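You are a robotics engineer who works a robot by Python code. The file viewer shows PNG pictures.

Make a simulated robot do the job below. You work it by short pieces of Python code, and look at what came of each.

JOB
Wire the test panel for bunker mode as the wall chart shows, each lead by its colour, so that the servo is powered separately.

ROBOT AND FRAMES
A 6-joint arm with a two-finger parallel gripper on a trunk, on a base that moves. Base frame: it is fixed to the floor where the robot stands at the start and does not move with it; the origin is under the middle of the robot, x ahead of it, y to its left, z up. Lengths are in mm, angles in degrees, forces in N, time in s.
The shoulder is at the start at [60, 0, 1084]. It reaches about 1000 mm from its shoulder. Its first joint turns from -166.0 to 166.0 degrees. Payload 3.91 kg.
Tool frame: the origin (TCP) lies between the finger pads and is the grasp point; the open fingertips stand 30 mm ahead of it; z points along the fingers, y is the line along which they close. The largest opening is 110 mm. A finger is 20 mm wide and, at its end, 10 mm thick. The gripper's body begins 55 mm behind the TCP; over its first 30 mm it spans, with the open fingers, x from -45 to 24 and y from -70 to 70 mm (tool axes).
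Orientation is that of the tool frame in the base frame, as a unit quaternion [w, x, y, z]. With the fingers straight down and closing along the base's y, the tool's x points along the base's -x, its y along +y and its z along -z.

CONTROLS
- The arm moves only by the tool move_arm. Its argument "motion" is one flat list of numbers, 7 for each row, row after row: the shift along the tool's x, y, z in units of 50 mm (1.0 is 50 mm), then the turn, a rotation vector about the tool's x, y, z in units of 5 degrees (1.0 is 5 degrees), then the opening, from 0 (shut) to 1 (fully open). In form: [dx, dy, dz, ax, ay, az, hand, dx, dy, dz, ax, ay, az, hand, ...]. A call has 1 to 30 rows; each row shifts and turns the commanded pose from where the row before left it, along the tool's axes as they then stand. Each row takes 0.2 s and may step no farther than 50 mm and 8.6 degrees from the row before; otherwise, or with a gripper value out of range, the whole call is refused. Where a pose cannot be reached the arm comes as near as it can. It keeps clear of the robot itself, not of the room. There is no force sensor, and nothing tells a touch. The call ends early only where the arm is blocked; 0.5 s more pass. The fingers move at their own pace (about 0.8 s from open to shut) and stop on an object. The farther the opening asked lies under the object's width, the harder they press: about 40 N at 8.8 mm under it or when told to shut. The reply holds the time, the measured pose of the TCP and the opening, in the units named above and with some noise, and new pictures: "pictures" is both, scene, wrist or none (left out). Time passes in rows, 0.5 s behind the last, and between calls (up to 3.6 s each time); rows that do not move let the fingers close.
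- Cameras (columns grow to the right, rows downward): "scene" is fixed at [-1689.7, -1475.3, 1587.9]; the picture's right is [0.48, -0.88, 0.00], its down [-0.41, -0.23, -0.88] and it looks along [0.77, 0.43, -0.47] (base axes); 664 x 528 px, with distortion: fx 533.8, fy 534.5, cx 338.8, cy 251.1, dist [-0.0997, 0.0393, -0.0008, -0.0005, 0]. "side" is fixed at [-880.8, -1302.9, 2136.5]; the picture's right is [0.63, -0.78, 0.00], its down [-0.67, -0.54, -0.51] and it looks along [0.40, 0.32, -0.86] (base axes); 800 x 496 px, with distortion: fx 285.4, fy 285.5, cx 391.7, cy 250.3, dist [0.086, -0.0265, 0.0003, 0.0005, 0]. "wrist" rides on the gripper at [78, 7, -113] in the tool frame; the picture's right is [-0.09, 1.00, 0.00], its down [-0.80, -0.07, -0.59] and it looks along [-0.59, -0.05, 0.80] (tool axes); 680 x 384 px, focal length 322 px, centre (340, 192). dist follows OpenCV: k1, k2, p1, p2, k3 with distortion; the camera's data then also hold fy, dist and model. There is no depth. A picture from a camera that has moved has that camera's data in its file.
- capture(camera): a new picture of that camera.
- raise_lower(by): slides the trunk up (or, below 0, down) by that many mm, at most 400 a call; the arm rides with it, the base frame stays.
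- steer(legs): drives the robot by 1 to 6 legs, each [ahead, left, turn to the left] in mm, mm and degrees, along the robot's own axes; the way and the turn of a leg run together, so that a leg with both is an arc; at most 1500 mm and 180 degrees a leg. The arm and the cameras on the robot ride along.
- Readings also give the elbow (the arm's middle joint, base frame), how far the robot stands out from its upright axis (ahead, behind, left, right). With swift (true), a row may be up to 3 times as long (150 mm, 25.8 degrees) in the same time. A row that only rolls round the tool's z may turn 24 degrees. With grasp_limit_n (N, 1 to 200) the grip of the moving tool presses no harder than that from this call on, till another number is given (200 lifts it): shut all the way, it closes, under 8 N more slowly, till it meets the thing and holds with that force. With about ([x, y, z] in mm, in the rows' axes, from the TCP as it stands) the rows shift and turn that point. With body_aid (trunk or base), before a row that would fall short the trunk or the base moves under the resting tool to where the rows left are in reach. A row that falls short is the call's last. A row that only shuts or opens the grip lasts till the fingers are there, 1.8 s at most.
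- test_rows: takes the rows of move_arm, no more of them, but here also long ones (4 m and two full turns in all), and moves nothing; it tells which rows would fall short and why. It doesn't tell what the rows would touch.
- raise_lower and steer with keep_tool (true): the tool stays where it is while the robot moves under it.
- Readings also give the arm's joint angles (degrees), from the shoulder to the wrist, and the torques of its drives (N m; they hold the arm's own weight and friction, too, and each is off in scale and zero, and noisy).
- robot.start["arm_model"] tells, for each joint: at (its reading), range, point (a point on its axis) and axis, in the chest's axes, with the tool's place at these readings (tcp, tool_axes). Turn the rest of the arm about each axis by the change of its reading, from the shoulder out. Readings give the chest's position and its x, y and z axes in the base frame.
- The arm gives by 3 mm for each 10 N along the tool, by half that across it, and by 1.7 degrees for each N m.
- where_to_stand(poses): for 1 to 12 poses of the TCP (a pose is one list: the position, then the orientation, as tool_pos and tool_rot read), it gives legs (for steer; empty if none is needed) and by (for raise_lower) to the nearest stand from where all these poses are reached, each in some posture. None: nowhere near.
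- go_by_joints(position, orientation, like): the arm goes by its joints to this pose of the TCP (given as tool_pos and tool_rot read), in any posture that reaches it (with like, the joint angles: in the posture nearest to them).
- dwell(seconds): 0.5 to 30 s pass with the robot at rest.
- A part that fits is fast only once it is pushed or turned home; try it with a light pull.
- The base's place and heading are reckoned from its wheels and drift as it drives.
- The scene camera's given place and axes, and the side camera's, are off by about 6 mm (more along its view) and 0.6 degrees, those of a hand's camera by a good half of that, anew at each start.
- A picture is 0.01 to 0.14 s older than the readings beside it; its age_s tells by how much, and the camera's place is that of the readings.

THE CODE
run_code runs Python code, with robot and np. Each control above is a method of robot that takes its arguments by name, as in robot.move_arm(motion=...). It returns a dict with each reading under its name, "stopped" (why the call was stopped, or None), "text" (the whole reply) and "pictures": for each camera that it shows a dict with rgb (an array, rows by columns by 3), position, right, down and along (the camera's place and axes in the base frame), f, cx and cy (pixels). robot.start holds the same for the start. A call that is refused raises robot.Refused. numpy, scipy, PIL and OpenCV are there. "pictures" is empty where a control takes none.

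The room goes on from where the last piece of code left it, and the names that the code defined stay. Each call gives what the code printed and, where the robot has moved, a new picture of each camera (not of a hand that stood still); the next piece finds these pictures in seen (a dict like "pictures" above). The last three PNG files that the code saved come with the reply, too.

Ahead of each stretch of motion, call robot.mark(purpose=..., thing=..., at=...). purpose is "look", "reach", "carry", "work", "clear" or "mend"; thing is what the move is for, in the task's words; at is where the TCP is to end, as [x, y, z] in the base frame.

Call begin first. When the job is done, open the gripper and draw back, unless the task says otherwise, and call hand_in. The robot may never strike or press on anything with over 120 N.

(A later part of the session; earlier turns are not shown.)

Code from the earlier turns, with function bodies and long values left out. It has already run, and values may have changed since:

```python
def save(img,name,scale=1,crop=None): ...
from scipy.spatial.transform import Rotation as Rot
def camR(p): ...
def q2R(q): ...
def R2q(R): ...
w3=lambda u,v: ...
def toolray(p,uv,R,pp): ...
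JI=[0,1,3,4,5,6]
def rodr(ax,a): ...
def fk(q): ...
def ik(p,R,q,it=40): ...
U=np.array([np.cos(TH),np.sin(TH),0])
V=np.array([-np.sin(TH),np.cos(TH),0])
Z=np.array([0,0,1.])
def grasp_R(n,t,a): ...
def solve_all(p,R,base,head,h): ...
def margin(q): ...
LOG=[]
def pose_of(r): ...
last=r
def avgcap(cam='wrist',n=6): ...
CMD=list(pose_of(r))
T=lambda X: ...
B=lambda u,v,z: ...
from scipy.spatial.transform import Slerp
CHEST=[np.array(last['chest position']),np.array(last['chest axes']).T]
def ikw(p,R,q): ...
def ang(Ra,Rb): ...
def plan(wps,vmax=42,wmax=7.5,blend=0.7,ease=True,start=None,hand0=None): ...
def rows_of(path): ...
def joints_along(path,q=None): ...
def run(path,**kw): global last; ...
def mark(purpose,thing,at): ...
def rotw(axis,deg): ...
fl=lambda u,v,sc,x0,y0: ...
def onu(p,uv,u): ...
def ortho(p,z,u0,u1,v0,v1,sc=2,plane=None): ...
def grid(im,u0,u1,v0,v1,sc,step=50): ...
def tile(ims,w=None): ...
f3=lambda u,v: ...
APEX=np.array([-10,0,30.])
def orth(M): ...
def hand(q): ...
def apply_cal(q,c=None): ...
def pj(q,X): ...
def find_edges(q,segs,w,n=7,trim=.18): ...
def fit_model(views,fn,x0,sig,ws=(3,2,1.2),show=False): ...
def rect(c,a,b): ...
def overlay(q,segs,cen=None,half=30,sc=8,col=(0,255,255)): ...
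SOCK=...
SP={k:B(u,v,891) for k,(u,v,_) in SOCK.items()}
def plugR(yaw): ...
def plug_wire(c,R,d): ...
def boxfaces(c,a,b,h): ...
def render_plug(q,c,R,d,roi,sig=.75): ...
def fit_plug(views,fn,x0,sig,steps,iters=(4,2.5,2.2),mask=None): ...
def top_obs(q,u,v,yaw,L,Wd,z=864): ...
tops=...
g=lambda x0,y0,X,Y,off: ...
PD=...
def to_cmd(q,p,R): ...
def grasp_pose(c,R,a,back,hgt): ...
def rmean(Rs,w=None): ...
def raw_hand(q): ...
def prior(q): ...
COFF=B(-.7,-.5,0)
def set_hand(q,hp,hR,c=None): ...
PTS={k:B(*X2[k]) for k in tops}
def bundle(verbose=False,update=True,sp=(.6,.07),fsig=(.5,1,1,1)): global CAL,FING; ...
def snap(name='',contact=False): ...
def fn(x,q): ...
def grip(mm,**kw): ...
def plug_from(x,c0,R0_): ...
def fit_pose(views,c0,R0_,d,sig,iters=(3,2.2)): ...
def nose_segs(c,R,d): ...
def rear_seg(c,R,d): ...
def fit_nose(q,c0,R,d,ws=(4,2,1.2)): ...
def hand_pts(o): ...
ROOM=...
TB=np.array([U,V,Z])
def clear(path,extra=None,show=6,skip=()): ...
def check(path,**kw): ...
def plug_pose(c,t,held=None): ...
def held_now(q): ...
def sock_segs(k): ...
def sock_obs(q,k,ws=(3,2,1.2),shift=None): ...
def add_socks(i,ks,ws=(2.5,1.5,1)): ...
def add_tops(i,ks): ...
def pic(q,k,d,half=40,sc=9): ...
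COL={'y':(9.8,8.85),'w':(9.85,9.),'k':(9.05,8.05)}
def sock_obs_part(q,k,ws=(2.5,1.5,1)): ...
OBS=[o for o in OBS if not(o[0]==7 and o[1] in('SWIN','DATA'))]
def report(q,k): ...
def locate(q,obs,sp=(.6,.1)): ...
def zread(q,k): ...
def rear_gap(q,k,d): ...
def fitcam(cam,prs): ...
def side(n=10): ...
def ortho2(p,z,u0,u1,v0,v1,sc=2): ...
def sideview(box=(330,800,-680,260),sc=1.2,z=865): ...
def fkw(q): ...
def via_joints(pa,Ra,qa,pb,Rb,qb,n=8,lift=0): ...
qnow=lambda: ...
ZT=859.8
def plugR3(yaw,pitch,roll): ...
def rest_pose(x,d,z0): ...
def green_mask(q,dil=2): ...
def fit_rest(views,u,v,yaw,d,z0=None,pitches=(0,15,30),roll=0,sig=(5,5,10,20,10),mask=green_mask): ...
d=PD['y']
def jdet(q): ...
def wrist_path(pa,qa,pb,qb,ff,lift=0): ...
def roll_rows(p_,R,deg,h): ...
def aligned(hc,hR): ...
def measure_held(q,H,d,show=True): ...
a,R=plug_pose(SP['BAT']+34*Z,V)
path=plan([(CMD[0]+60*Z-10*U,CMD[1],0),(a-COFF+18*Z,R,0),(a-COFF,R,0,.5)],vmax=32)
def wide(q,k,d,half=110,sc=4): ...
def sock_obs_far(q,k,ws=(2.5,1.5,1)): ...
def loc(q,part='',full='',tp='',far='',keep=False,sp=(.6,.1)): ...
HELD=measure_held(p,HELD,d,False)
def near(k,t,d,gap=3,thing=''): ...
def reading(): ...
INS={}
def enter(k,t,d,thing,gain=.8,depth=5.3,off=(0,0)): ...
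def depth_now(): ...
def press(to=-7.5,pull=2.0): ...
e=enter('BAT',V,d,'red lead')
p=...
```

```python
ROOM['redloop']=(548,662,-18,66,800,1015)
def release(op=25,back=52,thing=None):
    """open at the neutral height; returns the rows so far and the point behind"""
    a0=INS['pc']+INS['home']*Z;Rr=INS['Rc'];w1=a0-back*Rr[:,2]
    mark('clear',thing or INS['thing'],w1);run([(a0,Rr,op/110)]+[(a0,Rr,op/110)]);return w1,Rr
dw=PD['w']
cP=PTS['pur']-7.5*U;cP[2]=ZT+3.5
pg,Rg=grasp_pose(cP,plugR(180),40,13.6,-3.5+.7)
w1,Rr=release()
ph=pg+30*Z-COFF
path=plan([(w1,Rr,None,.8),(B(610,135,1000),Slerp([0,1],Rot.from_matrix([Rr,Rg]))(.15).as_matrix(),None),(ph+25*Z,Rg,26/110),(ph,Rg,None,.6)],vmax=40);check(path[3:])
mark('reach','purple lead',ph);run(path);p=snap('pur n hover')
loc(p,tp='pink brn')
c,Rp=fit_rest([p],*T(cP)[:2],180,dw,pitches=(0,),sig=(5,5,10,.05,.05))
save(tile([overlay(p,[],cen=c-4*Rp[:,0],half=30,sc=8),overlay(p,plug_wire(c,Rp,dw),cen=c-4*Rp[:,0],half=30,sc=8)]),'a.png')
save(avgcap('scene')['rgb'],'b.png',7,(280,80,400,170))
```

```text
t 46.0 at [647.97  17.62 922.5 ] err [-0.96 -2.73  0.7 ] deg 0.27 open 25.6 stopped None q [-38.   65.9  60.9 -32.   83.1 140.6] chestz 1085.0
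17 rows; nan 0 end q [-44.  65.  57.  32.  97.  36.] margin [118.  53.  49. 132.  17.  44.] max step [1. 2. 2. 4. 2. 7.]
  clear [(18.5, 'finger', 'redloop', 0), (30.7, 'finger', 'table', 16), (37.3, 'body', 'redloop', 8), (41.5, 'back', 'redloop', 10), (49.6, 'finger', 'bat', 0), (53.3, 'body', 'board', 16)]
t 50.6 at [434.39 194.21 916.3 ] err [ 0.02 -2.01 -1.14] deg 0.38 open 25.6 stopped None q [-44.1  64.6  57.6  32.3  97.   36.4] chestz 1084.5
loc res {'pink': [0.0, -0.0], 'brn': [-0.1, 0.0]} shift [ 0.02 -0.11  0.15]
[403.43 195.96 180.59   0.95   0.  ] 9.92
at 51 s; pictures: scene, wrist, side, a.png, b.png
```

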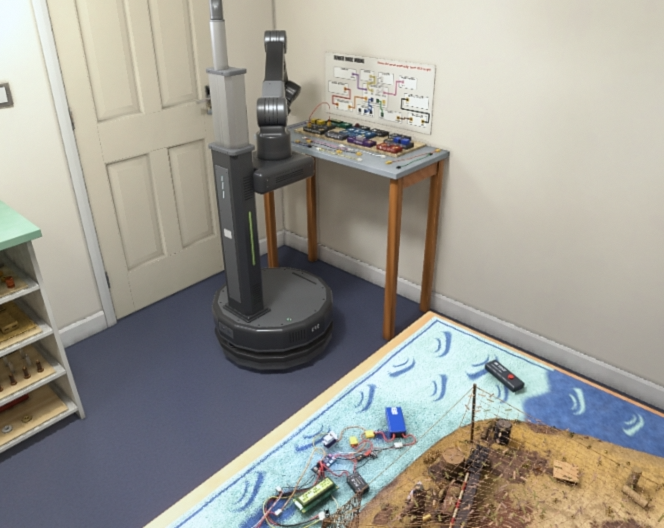

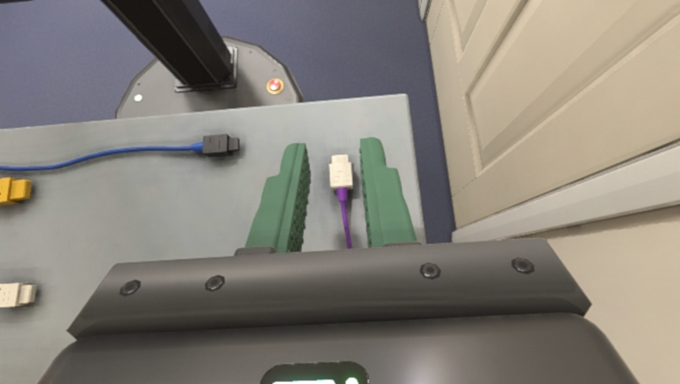

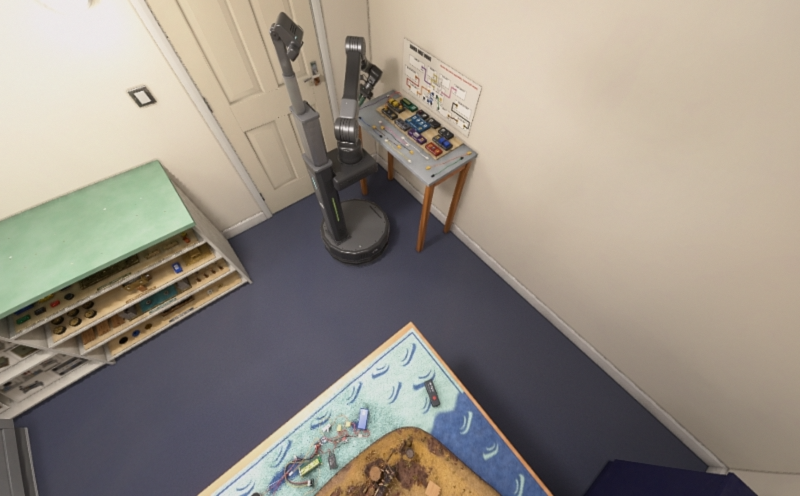

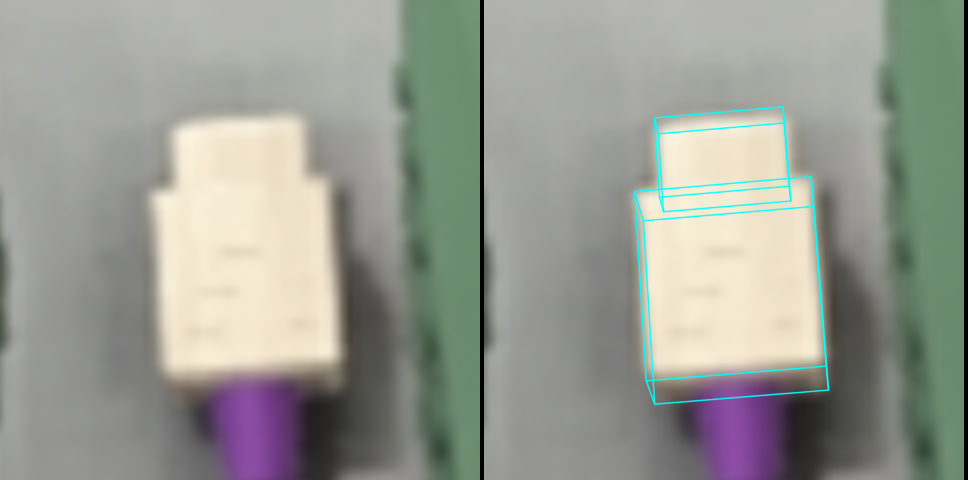

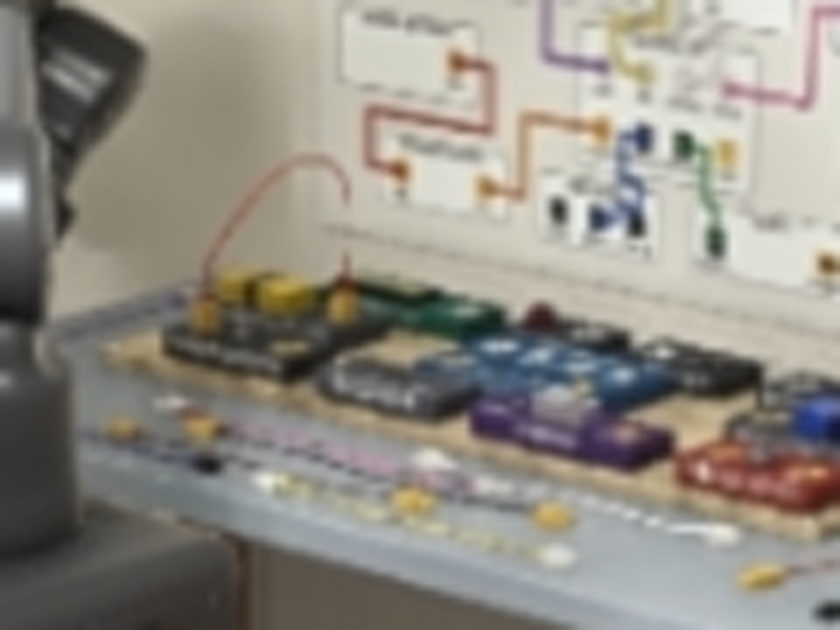

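```python
print([(i,q['name']) for i,q in enumerate(LOG)][5:])
def f1(x,q):
    R=plugR(90.1);n,w,t=R.T;c=B(x[0],x[1],x[2]);S=rect(c-n*x[3]/2,n*x[3]/2,w*x[4]/2)
    m=c+n*x[5]-t*x[6];S+=[(m-w*x[7]/2,m+w*x[7]/2),(m-w*x[7]/2,m-n*4-w*x[7]/2),(m+w*x[7]/2,m-n*4+w*x[7]/2)];return S
for nm,x0 in[('pink',[469.7,.8,866.9,14.8,13.5,6.3,1.7,10]),('brn',None)]:
    if x0 is None: continue
    x,e=fit_model([LOG[i] for i in(2,3,4,6)],f1,x0,[2,2,2,1,1,1,1,1],(1.2,1,.8));print(x,e)
ims=[]
for Tk in(7,8):
    dd=dict(W=x[4],L=x[3],Tk=Tk,w=x[7],l=x[5],t=Tk-2*x[6])
    ims+=[overlay(LOG[i],plug_wire(B(x[0],x[1],x[2]-Tk/2),plugR(90.1),dd),half=22 if i==6 else 30,sc=11 if i==6 else 8)[:480,:480] for i in(4,6)]
save(tile(ims),'a.png')
```

```text
[(5, 'red n shut'), (6, 'red n hover'), (7, 'red n near'), (8, 'red n in'), (9, 'red n push'), (10, 'red n push2'), (11, 'red n pull'), (12, 'red f look'), (13, 'red f hover'), (14, 'red f down'), (15, 'red f shut'), (16, 'red f hover2'), (17, 'BAT near'), (18, 'press'), (19, 'pull'), (20, 'pur n hover')]
[469.79   0.72 866.76  14.64  13.43   6.55   1.87  10.35] 0.11379669346775183
at 51 s; pictures: a.png
```

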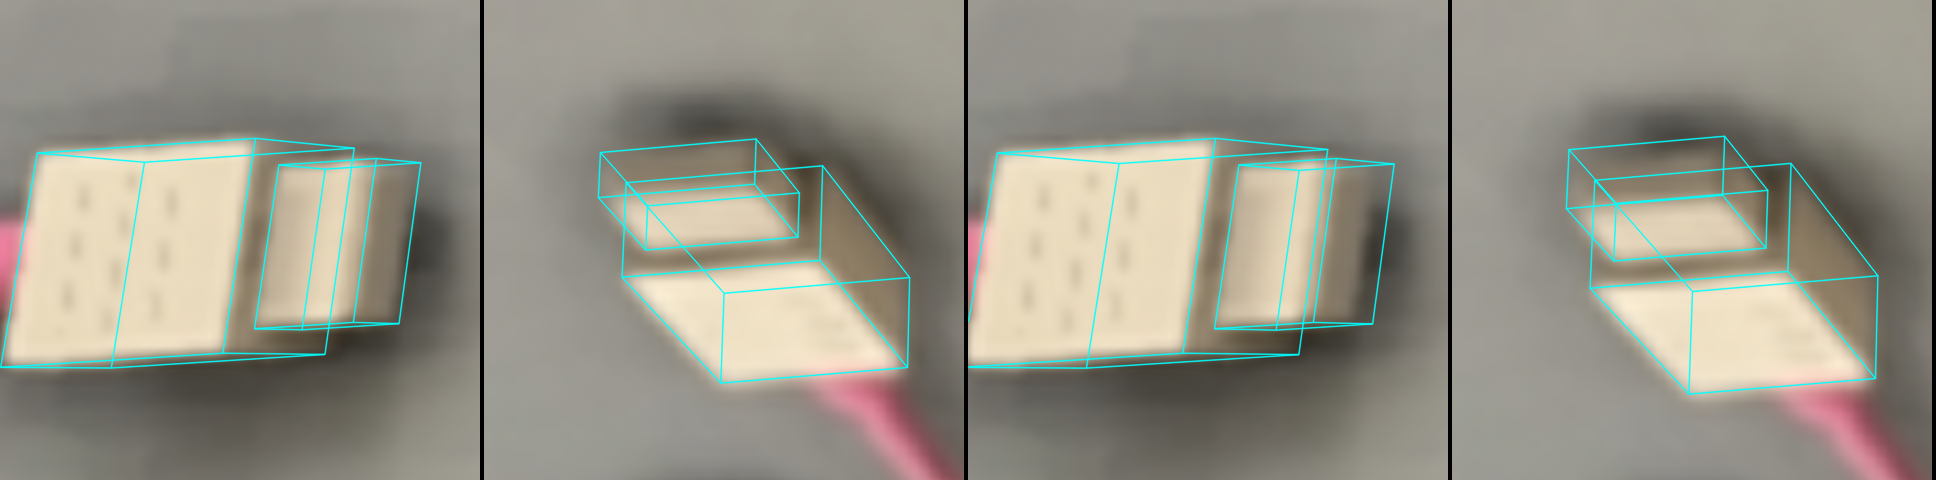

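```python
PD['w']=dw=dict(W=13.4,L=14.6,Tk=7,w=10.1,l=6.3,t=3.2);PD['y'].update(Tk=7.6,t=4.0)
ztab=lambda v:859.8+.005*max(v,-60)
def fit_flat(q,c0,yaw,d):
    """plug lying flat, from its top face and nose"""
    def fn(x,q):
        R=plugR(x[2]);c=B(x[0],x[1],c0[2]);n,w,t=R.T
        return rect(c-n*d['L']/2+t*d['Tk']/2,n*d['L']/2,w*d['W']/2)[0::2]+rear_seg(c,R,d)+nose_segs(c,R,d)
    x,e=fit_model([q],fn,[*T(c0)[:2],yaw],[5,5,5],(3,1.5,1));print('flat',x,'%.2f'%e);return B(x[0],x[1],c0[2]),plugR(x[2])
def descend(c,Rp,d,a_,back,thing,hgt=None,op=None,side=0):
    q=LOG[-1];pg,Rg=grasp_pose(c+side*Rp[:,1],Rp,a_,back,-d['Tk']/2+.7 if hgt is None else hgt)
    off=.5*(q['cp']-q['hp'])-.5*COFF;pc=pg+off;op=(d['W']+8 if op is None else op)/110
    path=plan([(pc+10*Z,Rg,op),(pc,Rg,None,.45)],vmax=18,blend=.4);print('  clear',clear([(pg,Rg,op)],show=3))
    mark('reach',thing,pg);run(path);return snap(thing+' down')
cP[2]=ztab(196)+3.5
c,Rp=fit_flat(p,cP,180.3,dw)
p=descend(c,Rp,dw,40,12,'purple lead');loc(p,tp='brn')
c,Rp=fit_flat(p,c,180.3,dw);print('apex',T(p['hp']+p['hR']@APEX),'in tool',p['hR'].T@(c-p['hp']))
H0=aligned(p['hR'].T@(c-p['hp']),p['hR'].T@Rp)
assert abs((p['hR'].T@(c-p['hp']))[1])<3 and (p['hp']+p['hR']@APEX)[2]<ztab(196)+2.2
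grip(0);p=snap('pur n shut');HELD=measure_held(p,H0,dw)
```

```text
flat [404.02 196.16 180.04] 0.10
  clear [(1.7, 'finger', 'table', 0), (29.5, 'body', 'table', 0), (31.7, 'body', 'board', 0)]
t 51.6 at [433.54 196.07 887.2 ] err [ 0.31 -1.06 -1.44] deg 0.28 open 21.4 stopped None q [-44.1  67.5  56.8  32.2  95.2  35.2] chestz 1084.5
loc res {'brn': [0.0, 0.0]} shift [0. 0. 0.]
flat [403.45 196.86 180.76] 0.09
apex [417.17 196.39 861.07] in tool [ 1.29  0.44 38.43]
t 52.4 at [433.08 195.86 887.4 ] err [-0.16 -1.27 -1.24] deg 0.37 open 11.8 stopped None q [-44.1  67.5  56.9  32.2  95.2  35.3] chestz 1084.5
nose [-0.16  0.02 10.09] e 0.07 rear [0.72]
held [ 1.19 -0.12 38.31] a=40.1 finger clearance 0.7
at 52 s; pictures: scene, wrist, side, a.png
```

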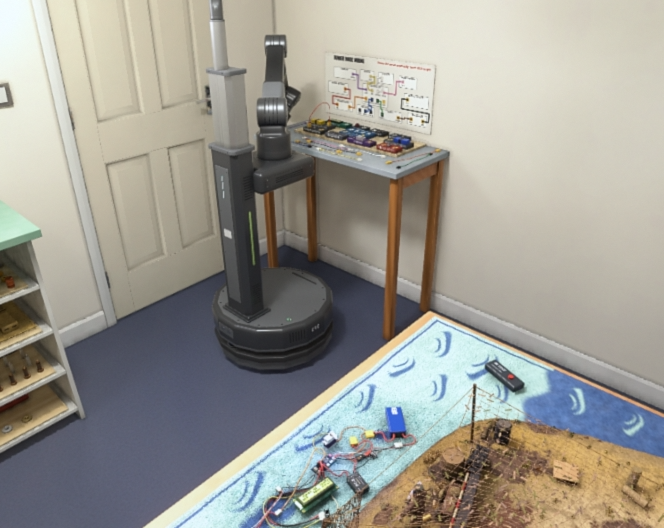

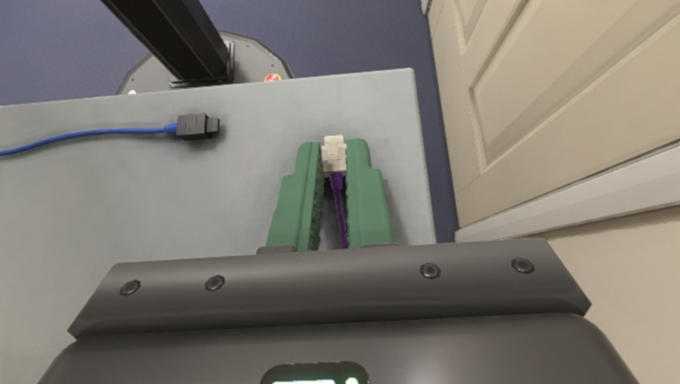

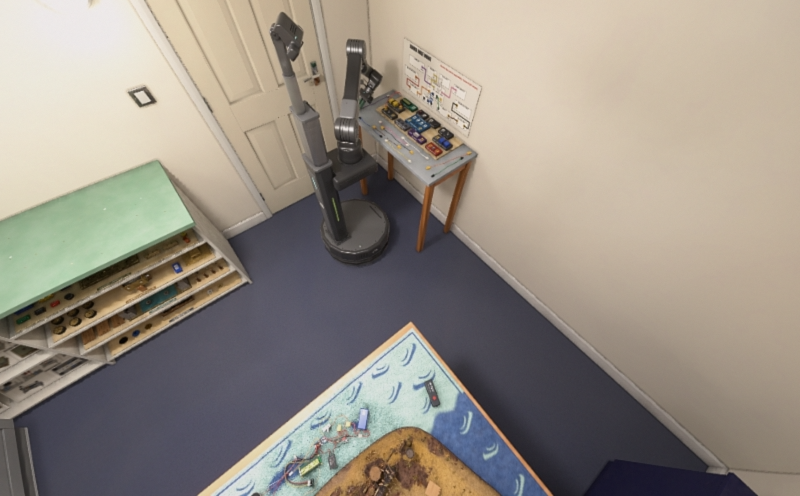

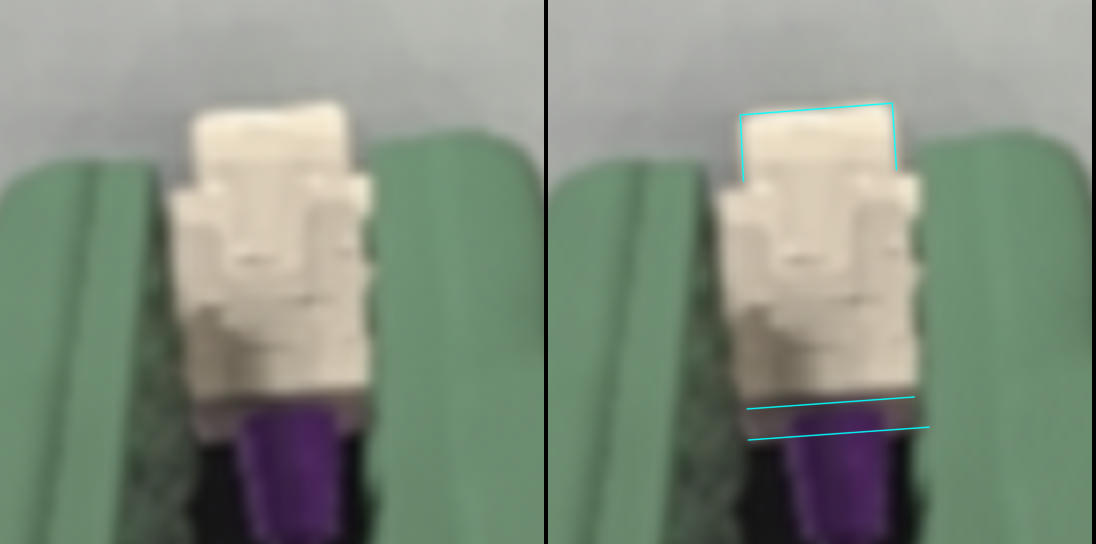

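```python
def carry_wps(pts,Rend,held=None):
    """pts: (plug position, fraction of the turn[, speed])"""
    hc=(held or HELD)[0];sl=Slerp([0,1],Rot.from_matrix([CMD[1],Rend]));out=[]
    for w in pts:
        R=sl(w[1]).as_matrix();out.append((w[0]-R@hc-COFF,R,None,*w[2:]))
    return out
a,R=plug_pose(SP['LCD']+28*Z,-V)
path=plan(carry_wps([(B(412,196,895),0),(B(530,180,1025),.6),(B(680,55,1050),1),(B(688,-85,1000),1),(SP['LCD']+45*Z,1),(SP['LCD']+28*Z,1,.5)],R),vmax=38);check(path[1:])
assert clear(path[1:])[0][0]>10
mark('carry','purple lead',a);run(path);p=snap('pur LCD hover')
save(wide(p,'LCD',dw),'a.png');save(sideview((450,800,-350,260),1.6),'b.png')
```

```text
25 rows; nan 0 end q [   5.   54.   69.   44.   69. -115.] margin [120.  54.  54. 120.  18.  57.] max step [ 4.  2.  2.  4.  3. 11.]
  clear [(14.8, 'finger', 'redloop', 18), (26.6, 'back', 'wall', 19), (27.6, 'body', 'wall', 19), (27.9, 'finger', 'ctrl', 24), (36.8, 'finger', 'table', 0), (37.1, 'finger', 'sens', 24)]
t 58.7 at [ 663.69 -165.07  952.1 ] err [ 0.17 -0.88  2.83] deg 0.27 open 11.8 stopped None q [   4.6   53.3   68.8   43.4   68.7 -115.3] chestz 1083.9
at 59 s; pictures: scene, wrist, side, a.png, b.png
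```

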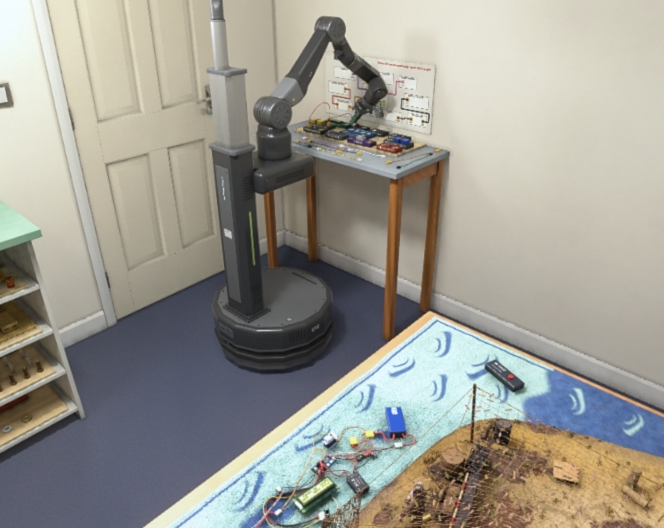

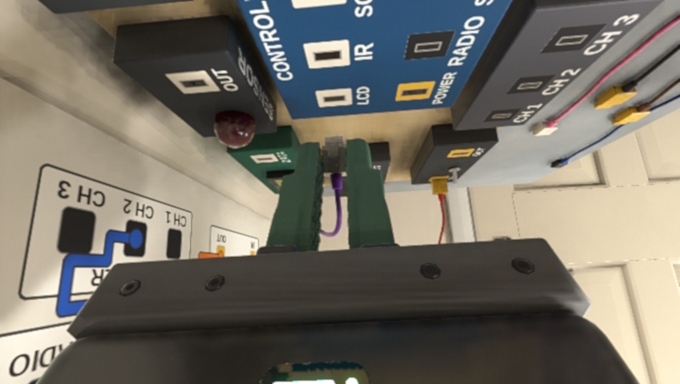

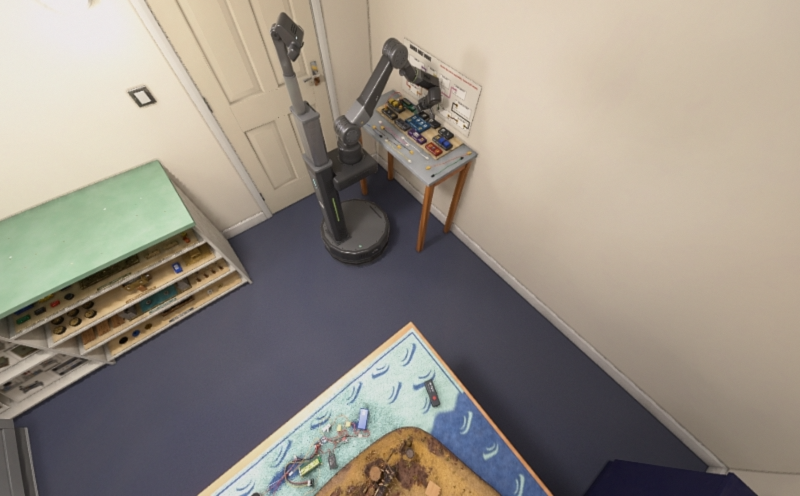

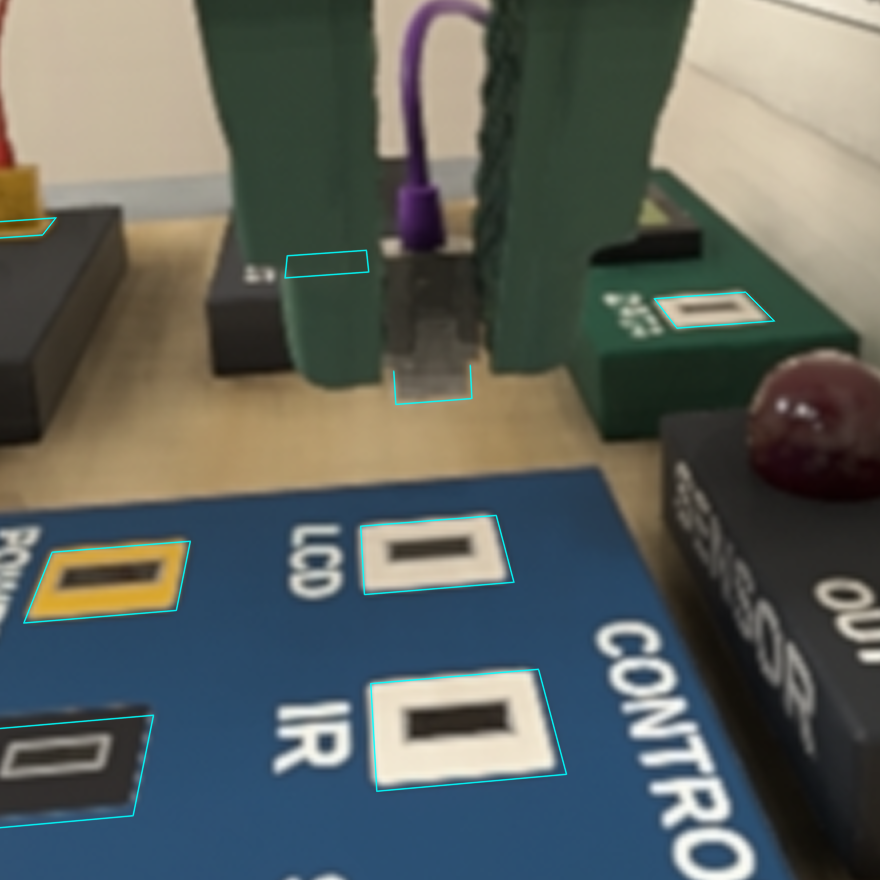

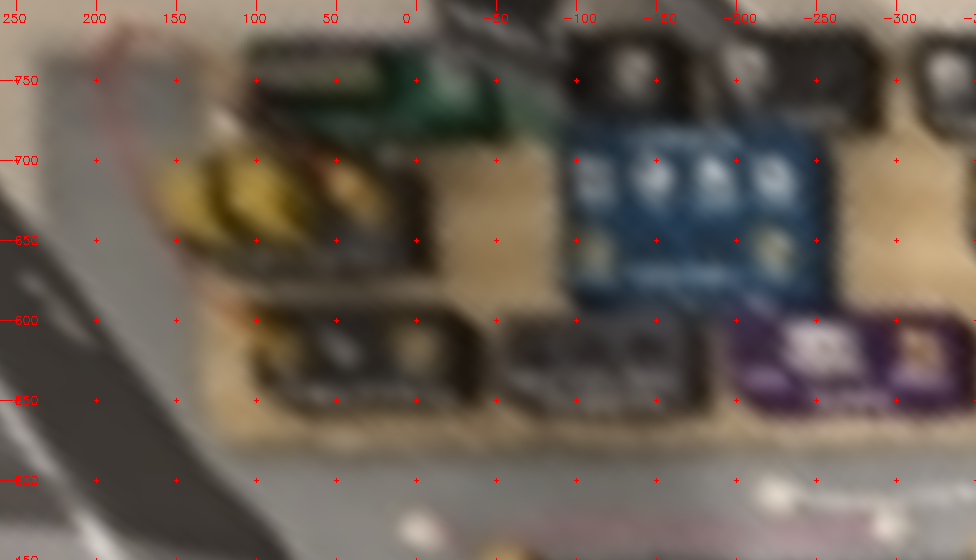

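```python
def arm_pts(q):
    pp,RR,ps,ax=fk(q);e=ps[3]+((ps[4]-ps[3])@ax[3])*ax[3];P=np.array([ps[3]+(e-ps[3])*f for f in(.3,.5,.7,.85,1)]+[(e+ps[4])/2])
    return CHEST[0]+P@orth(CHEST[1]).T
def arm_clear(J):
    X=np.concatenate([arm_pts(q) for q in J if not np.isnan(q).any()])@TB.T;return 'forearm: wall %.0f, above 1015 %.0f'%(773-X[:,0].max()-52,X[:,2].min()-52-1015)
def check(path,**kw):
    J=joints_along(path);m=np.nanmin([margin(q) for q in J],0);cl=clear(path,**{'show':4,**kw})
    print(len(path),'rows; nan',int(np.isnan(J).any(1).sum()),'end q',J[-1].round(),'margin',m.round(),arm_clear(J));print('  clear',cl)
    return (not np.isnan(J).any()) and m.min()>3,cl[0][0]
print(arm_clear([qnow()]))
OBS[:]=[o for o in OBS if not(o[0]==16 and o[1]=='CH1')]
loc(p,full='LCD IR POWER RADIO SENS DATA SWOUT CH3',keep=True);bundle()
HELD=measure_held(p,HELD,dw,False);report(p,'LCD')
p=near('LCD',-V,dw,3,'purple lead');loc(p,full='IR POWER SENS DATA',part='LCD');report(p,'LCD')
save(pic(p,'LCD',dw,32,8),'a.png')
```

```text
forearm: wall 30, above 1015 61
loc res {'LCD': [0.1, 0.0], 'IR': [0.0, 0.1], 'POWER': [0.2, -0.0], 'RADIO': [-0.3, -1.6], 'SENS': [-0.1, 0.0], 'DATA': [-0.1, -0.1], 'SWOUT': [0.2, 0.0], 'CH3': [-0.0, 0.1]} shift [ 0.56 -1.14  0.36]
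cal [ 4.87  1.82  0.25 -0.28 -0.07 -0.34] +- [0.37 0.2  0.46 0.05 0.06 0.06] finger [ 0.04  9.48 29.87  0.93] rms px 0.07 sock z 891.38 bad []
nose [-0.64 -0.05  9.5 ] e 0.05 rear [0.19]
held [ 0.78 -0.07 37.82] a=40.1 finger clearance 0.0
plug-sock [ 1.4  -1.15 30.32] cmd-hand [-0.51  1.18 -1.89] tilt [-0.1  -0.12  0.03] torq [-1.15, -27.75, 1.2, -5.24, -0.51, 0.11, 0.03]
t 59.8 at [ 662.77 -164.67  929.5 ] err [ 0.6  -1.58  1.29] deg 0.33 open 11.8 stopped None q [   4.6   55.2   69.2   44.1   67.  -117. ] chestz 1083.9
loc res {'LCD': [0.0, -0.1], 'IR': [-0.0, 0.0], 'POWER': [0.1, -0.0], 'SENS': [-0.0, 0.1], 'DATA': [-0.1, 0.0]} shift [ 0.23 -0.47  0.78]
plug-sock [ 0.02 -0.31  8.61] cmd-hand [-0.5   1.45 -1.23] tilt [-0.18 -0.19  0.04] torq [-0.26, -26.87, 0.85, -5.52, -0.3, 0.18, -0.12]
at 60 s; pictures: scene, wrist, side, a.png
```

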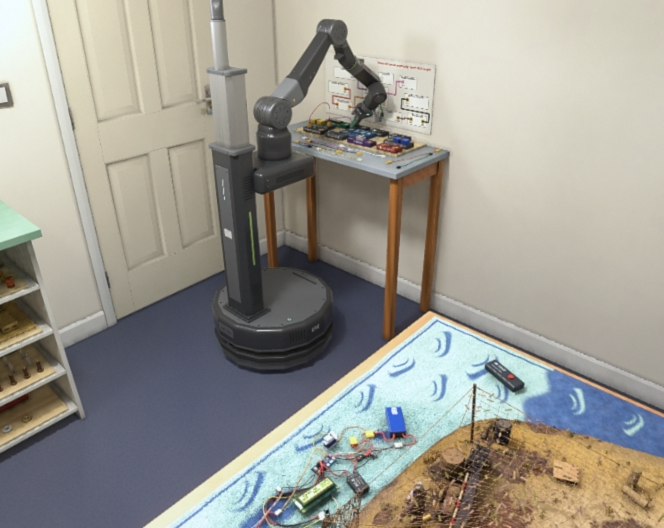

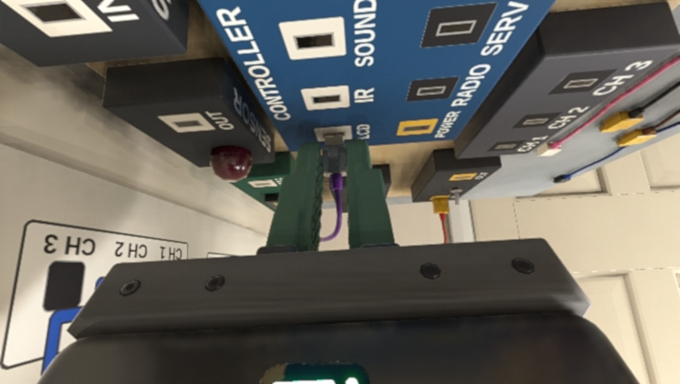

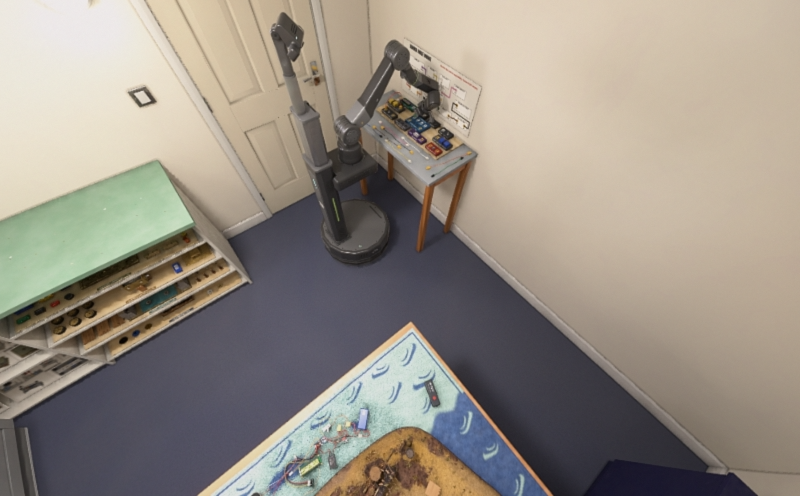

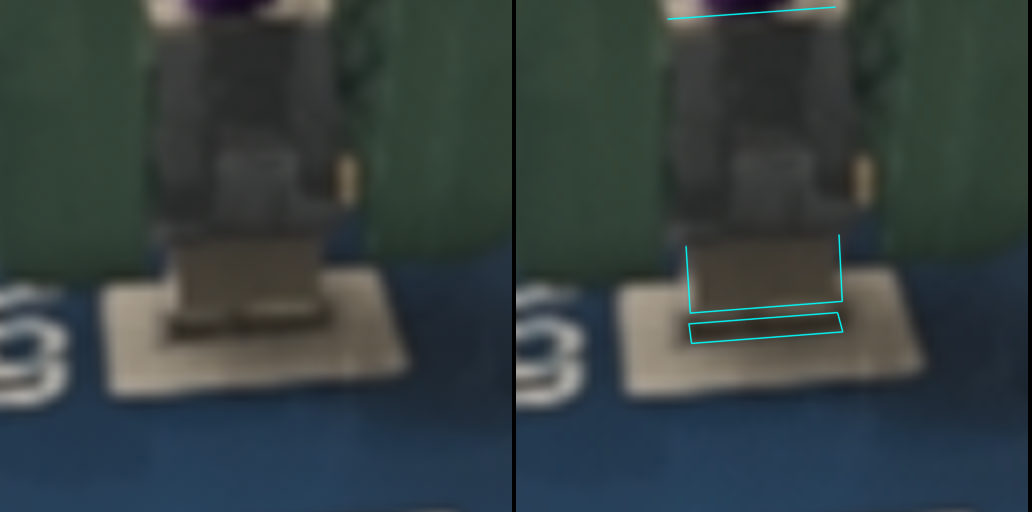

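```python
HELD=(np.array([1.0,-.1,38.05]),HELD[1])
e=enter('LCD',-V,dw,'purple lead',depth=3.8)
p=snap('pur fixture',True);loc(p,full='IR POWER SENS DATA');report(p,'LCD')
save(pic(p,'LCD',dw,32,8),'a.png')
```

```text
t 61.0 at [ 663.39 -165.14  924.8 ] err [ 1.27 -2.31  2.38] deg 0.26 open 11.8 stopped None q [   4.7   55.9   69.    44.4   66.9 -117.6] chestz 1084.0
   plug-sock [ 0.61 -0.36  4.09] cmd 2.5 torq [ -1.34 -23.53  -4.57  -0.61  -0.36  -0.07]
loc res {'IR': [0.0, 0.0], 'POWER': [0.0, -0.1], 'SENS': [-0.0, 0.0], 'DATA': [0.0, -0.0]} shift [-0.67 -0.12  0.1 ]
plug-sock [ 0.09 -0.38  3.91] cmd-hand [-0.57  1.9  -2.54] tilt [ 0.06 -0.27  0.1 ] torq [-1.34, -23.53, 0.87, -4.57, -0.61, -0.36, -0.07]
at 61 s; pictures: scene, wrist, side, a.png
```

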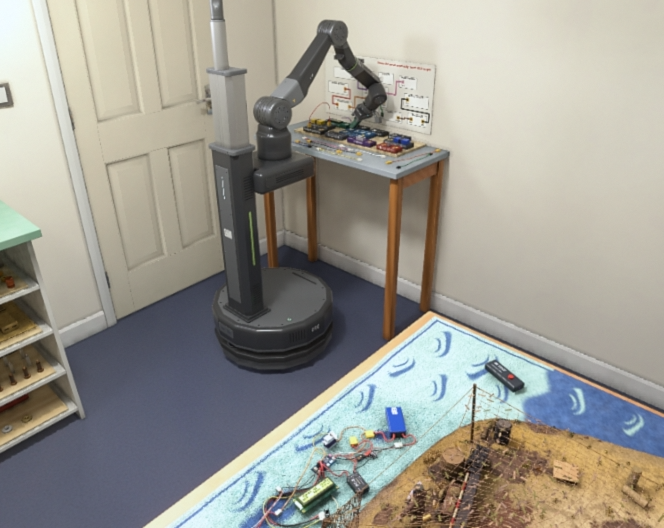

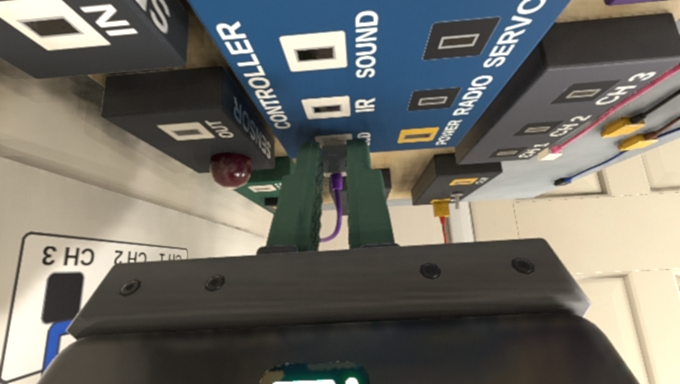

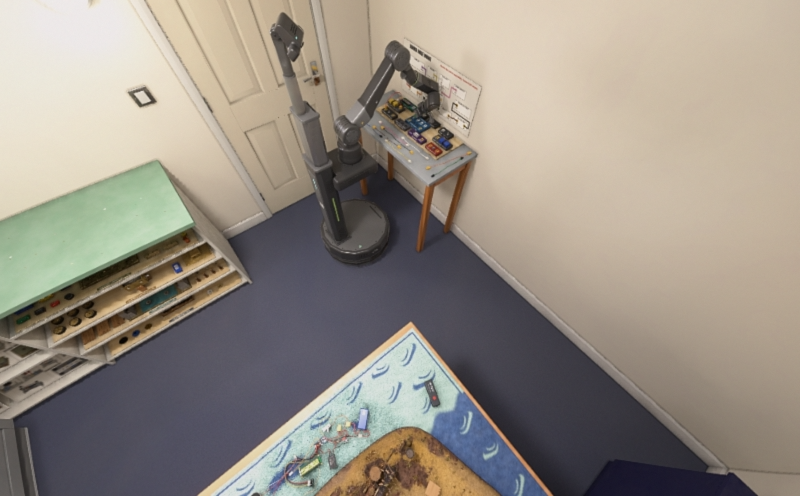

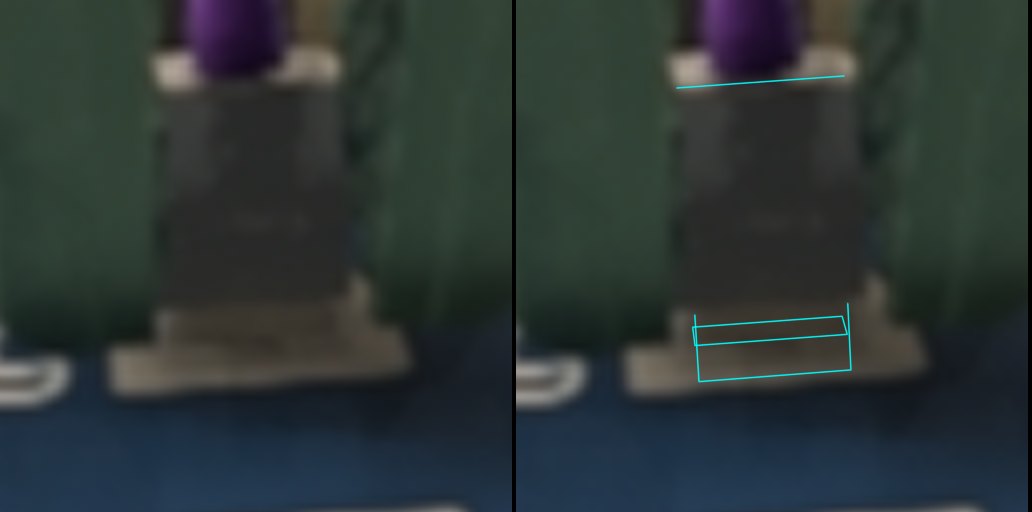

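```python
pc,Rc=INS['pc'],INS['Rc']
run([(pc+1.2*Z,Rc,0)]);p=snap('pur fixture2',True);loc(p,full='IR POWER SENS DATA');report(p,'LCD');im1=pic(p,'LCD',dw,32,6)
gap=(held_now(p)[0]-SP['LCD'])[2];INS['home']=gap
w1,Rr=release(op=22);p=snap('pur fixture open',True);loc(p,full='IR POWER SENS DATA');report(p,'LCD')
save(tile([im1,pic(p,'LCD',dw,32,6)]),'a.png')
```

```text
t 61.3 at [ 663.39 -165.14  924.7 ] err [ 1.27 -2.31  3.58] deg 0.26 open 11.8 stopped None q [   4.7   55.9   69.    44.4   66.8 -117.6] chestz 1084.0
loc res {'IR': [0.0, 0.0], 'POWER': [0.0, -0.1], 'SENS': [-0.0, 0.0], 'DATA': [0.0, 0.0]} shift [-0.7  -0.12  0.17]
plug-sock [ 0.1  -0.38  3.87] cmd-hand [-0.57  1.9  -3.8 ] tilt [ 0.07 -0.27  0.1 ] torq [-2.7, -23.62, 0.65, -3.26, -0.49, -0.26, -0.14]
t 62.1 at [ 662.4  -163.52  924.2 ] err [ 0.27 -0.69  0.41] deg 0.26 open 21.9 stopped None q [   4.6   55.8   69.3   44.5   66.6 -117.7] chestz 1083.4
loc res {'IR': [0.0, 0.0], 'POWER': [-0.0, -0.0], 'SENS': [-0.0, -0.0], 'DATA': [0.1, 0.1]} shift [-0.32  0.31 -0.01]
plug-sock [-0.36  1.21  2.72] cmd-hand [-0.12  0.29  0.  ] tilt [ 0.03 -0.26  0.11] torq [-0.47, -27.41, 0.65, -4.78, -0.43, 0.14, -0.02]
at 62 s; pictures: scene, wrist, side, a.png
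```

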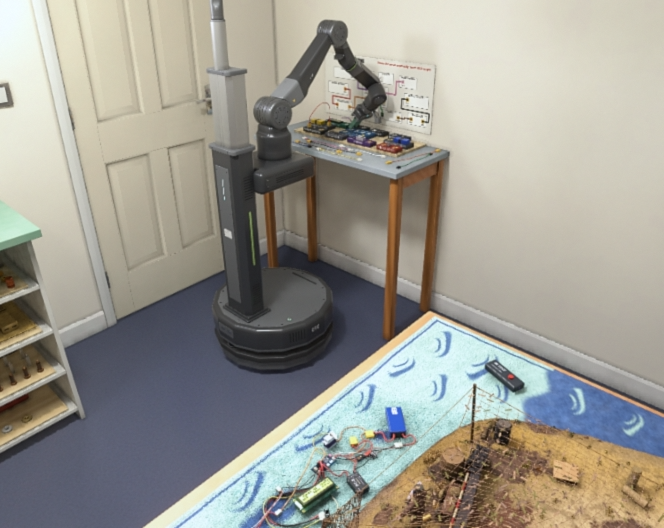

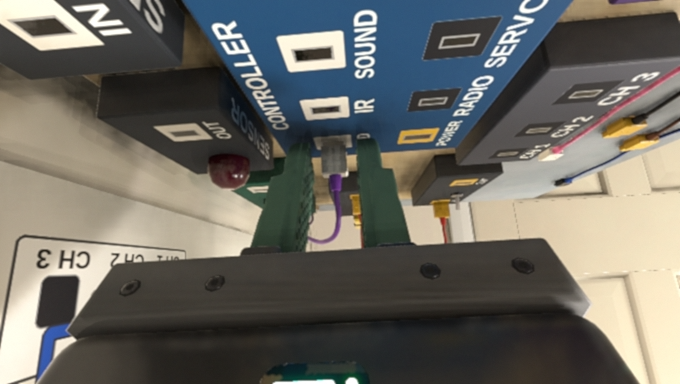

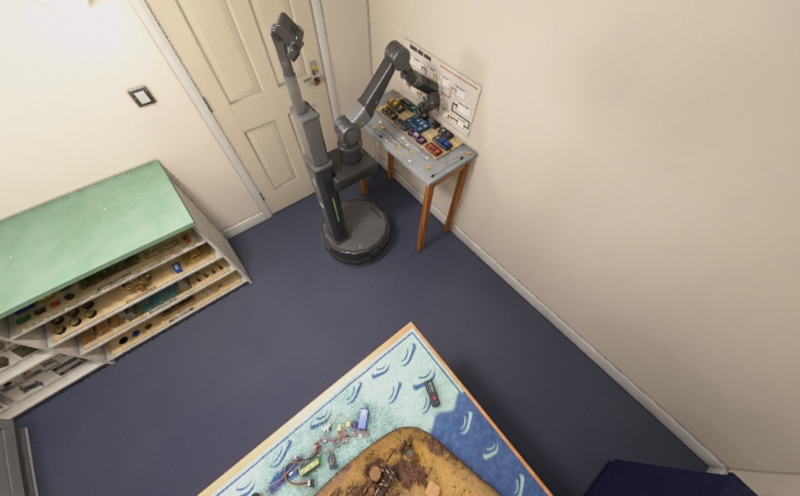

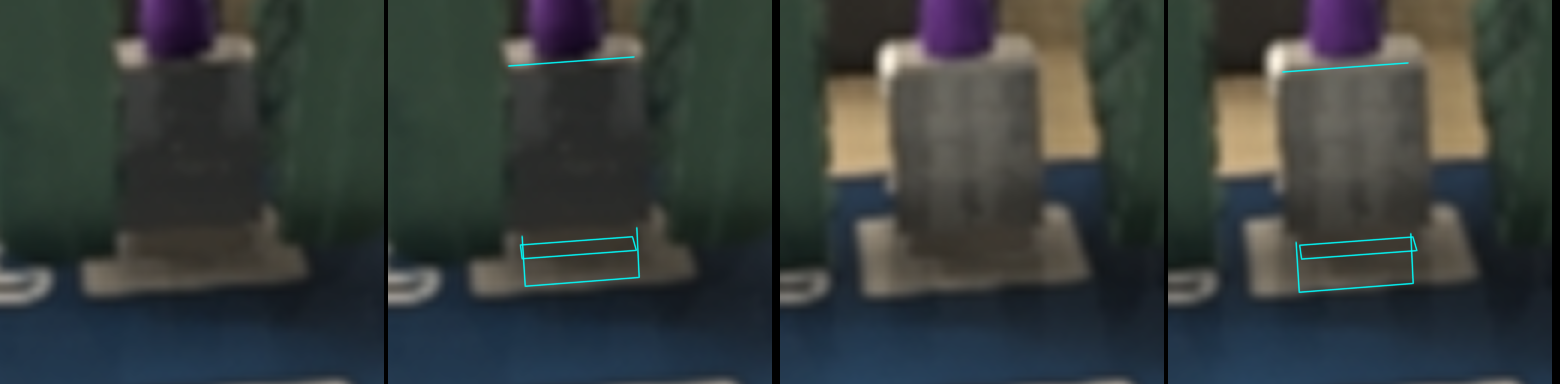

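```python
def swap(d): return dict(W=d['Tk'],Tk=d['W'],w=d['t'],t=d['w'],L=d['L'],l=d['l'])
dws=swap(dw)
def sock_obs_part(q,k,ws=(2.5,1.5,1),far=False):
    z=SP[k][2];a,b=COL[SOCK[k][2]];c0=T(SP[k])[:2];o=q['position']-SP[k]
    A,Bv=(a*U,np.sign(o@V)*b*V) if abs(o@V)>abs(o@U) else (b*V,np.sign(o@U)*a*U)
    if far: Bv=-Bv
    def fn(x,q):
        c=B(x[0],x[1],z);nr=c+Bv;fr=c-Bv*.5
        return [(nr-A,nr+A),(nr-A,fr-A),(nr+A,fr+A)]
    x,e=fit_model([q],fn,c0,[10,10],ws);return pj(q,B(x[0],x[1],z))[0],x,e
sock_obs_far=lambda q,k:sock_obs_part(q,k,far=True)
def slot_segs(k,d): 
    e=PD[SOCK[k][2]];return rect(SP[k],e['w']/2*U,e['t']/2*V)
def pic(q,k,d,half=40,sc=9,both=True):
    c,Rp=held_now(q);S=nose_segs(c,Rp,d)+rear_seg(c,Rp,d)+slot_segs(k,d)
    return tile([overlay(q,S_,cen=SP[k]+8*Z,half=half,sc=sc)[::-1,::-1] for S_ in([[],S] if both else [S])])
LOWC=np.array([10,0,30.])
def thin_pose(k,gap,a2=28,clr=1.8):
    R=grasp_R(-Z,-U,a2);c=SP[k]+gap*Z;return c+clr*Z-6.8*U-R@LOWC,R,c
pg,Rg,cF=thin_pose('LCD',3.9)
ph=pg-34*Rg[:,2]-COFF
TIP=np.array([0,0,30.]);Rm=Slerp([0,1],Rot.from_matrix([Rr,Rg]))(.55).as_matrix()
path=plan([(w1,Rr,None,.8),(B(622,-168,952)-Rm@TIP,Rm,None),(ph-8*Rg[:,2],Rg,18/110),(ph,Rg,None,.5)],vmax=35);ok,cl=check(path[2:]);print(clear([(pg,Rg,18/110)]))
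assert ok and cl>5
mark('reach','purple lead',pg);run(path);p=snap('pur thin hover')
Rplug=np.array([-Z,np.cross(-U,-Z),-U]).T
save(overlay(p,plug_wire(cF,Rplug,dws)+sum([sock_segs(j) for j in SP],[]),cen=cF,half=100,sc=4)[::-1,::-1].copy(),'a.png')
```

```text
14 rows; nan 0 end q [-14.  41. 105. -45.   9.  57.] margin [150.  67.  47. 117.  46.  58.] forearm: wall 42, above 1015 46
  clear [(35.1, 'finger', 'ctrl', 13), (48.1, 'finger', 'sens', 0), (51.2, 'finger', 'spk', 0), (55.7, 'back', 'wall', 0)]
[(5.1, 'finger', 'ctrl', 0), (26.1, 'finger', 'board', 0), (33.7, 'finger', 'sens', 0), (37.3, 'finger', 'table', 0), (41.4, 'finger', 'dome', 0), (57.2, 'finger', 'disp', 0)]
t 66.5 at [ 636.69 -141.27  958.2 ] err [ 1.26 -1.25 -0.07] deg 0.27 open 18.9 stopped None q [-13.7  41.  105.3 -45.7   8.8  57.1] chestz 1084.7
at 66 s; pictures: scene, wrist, side, a.png
```

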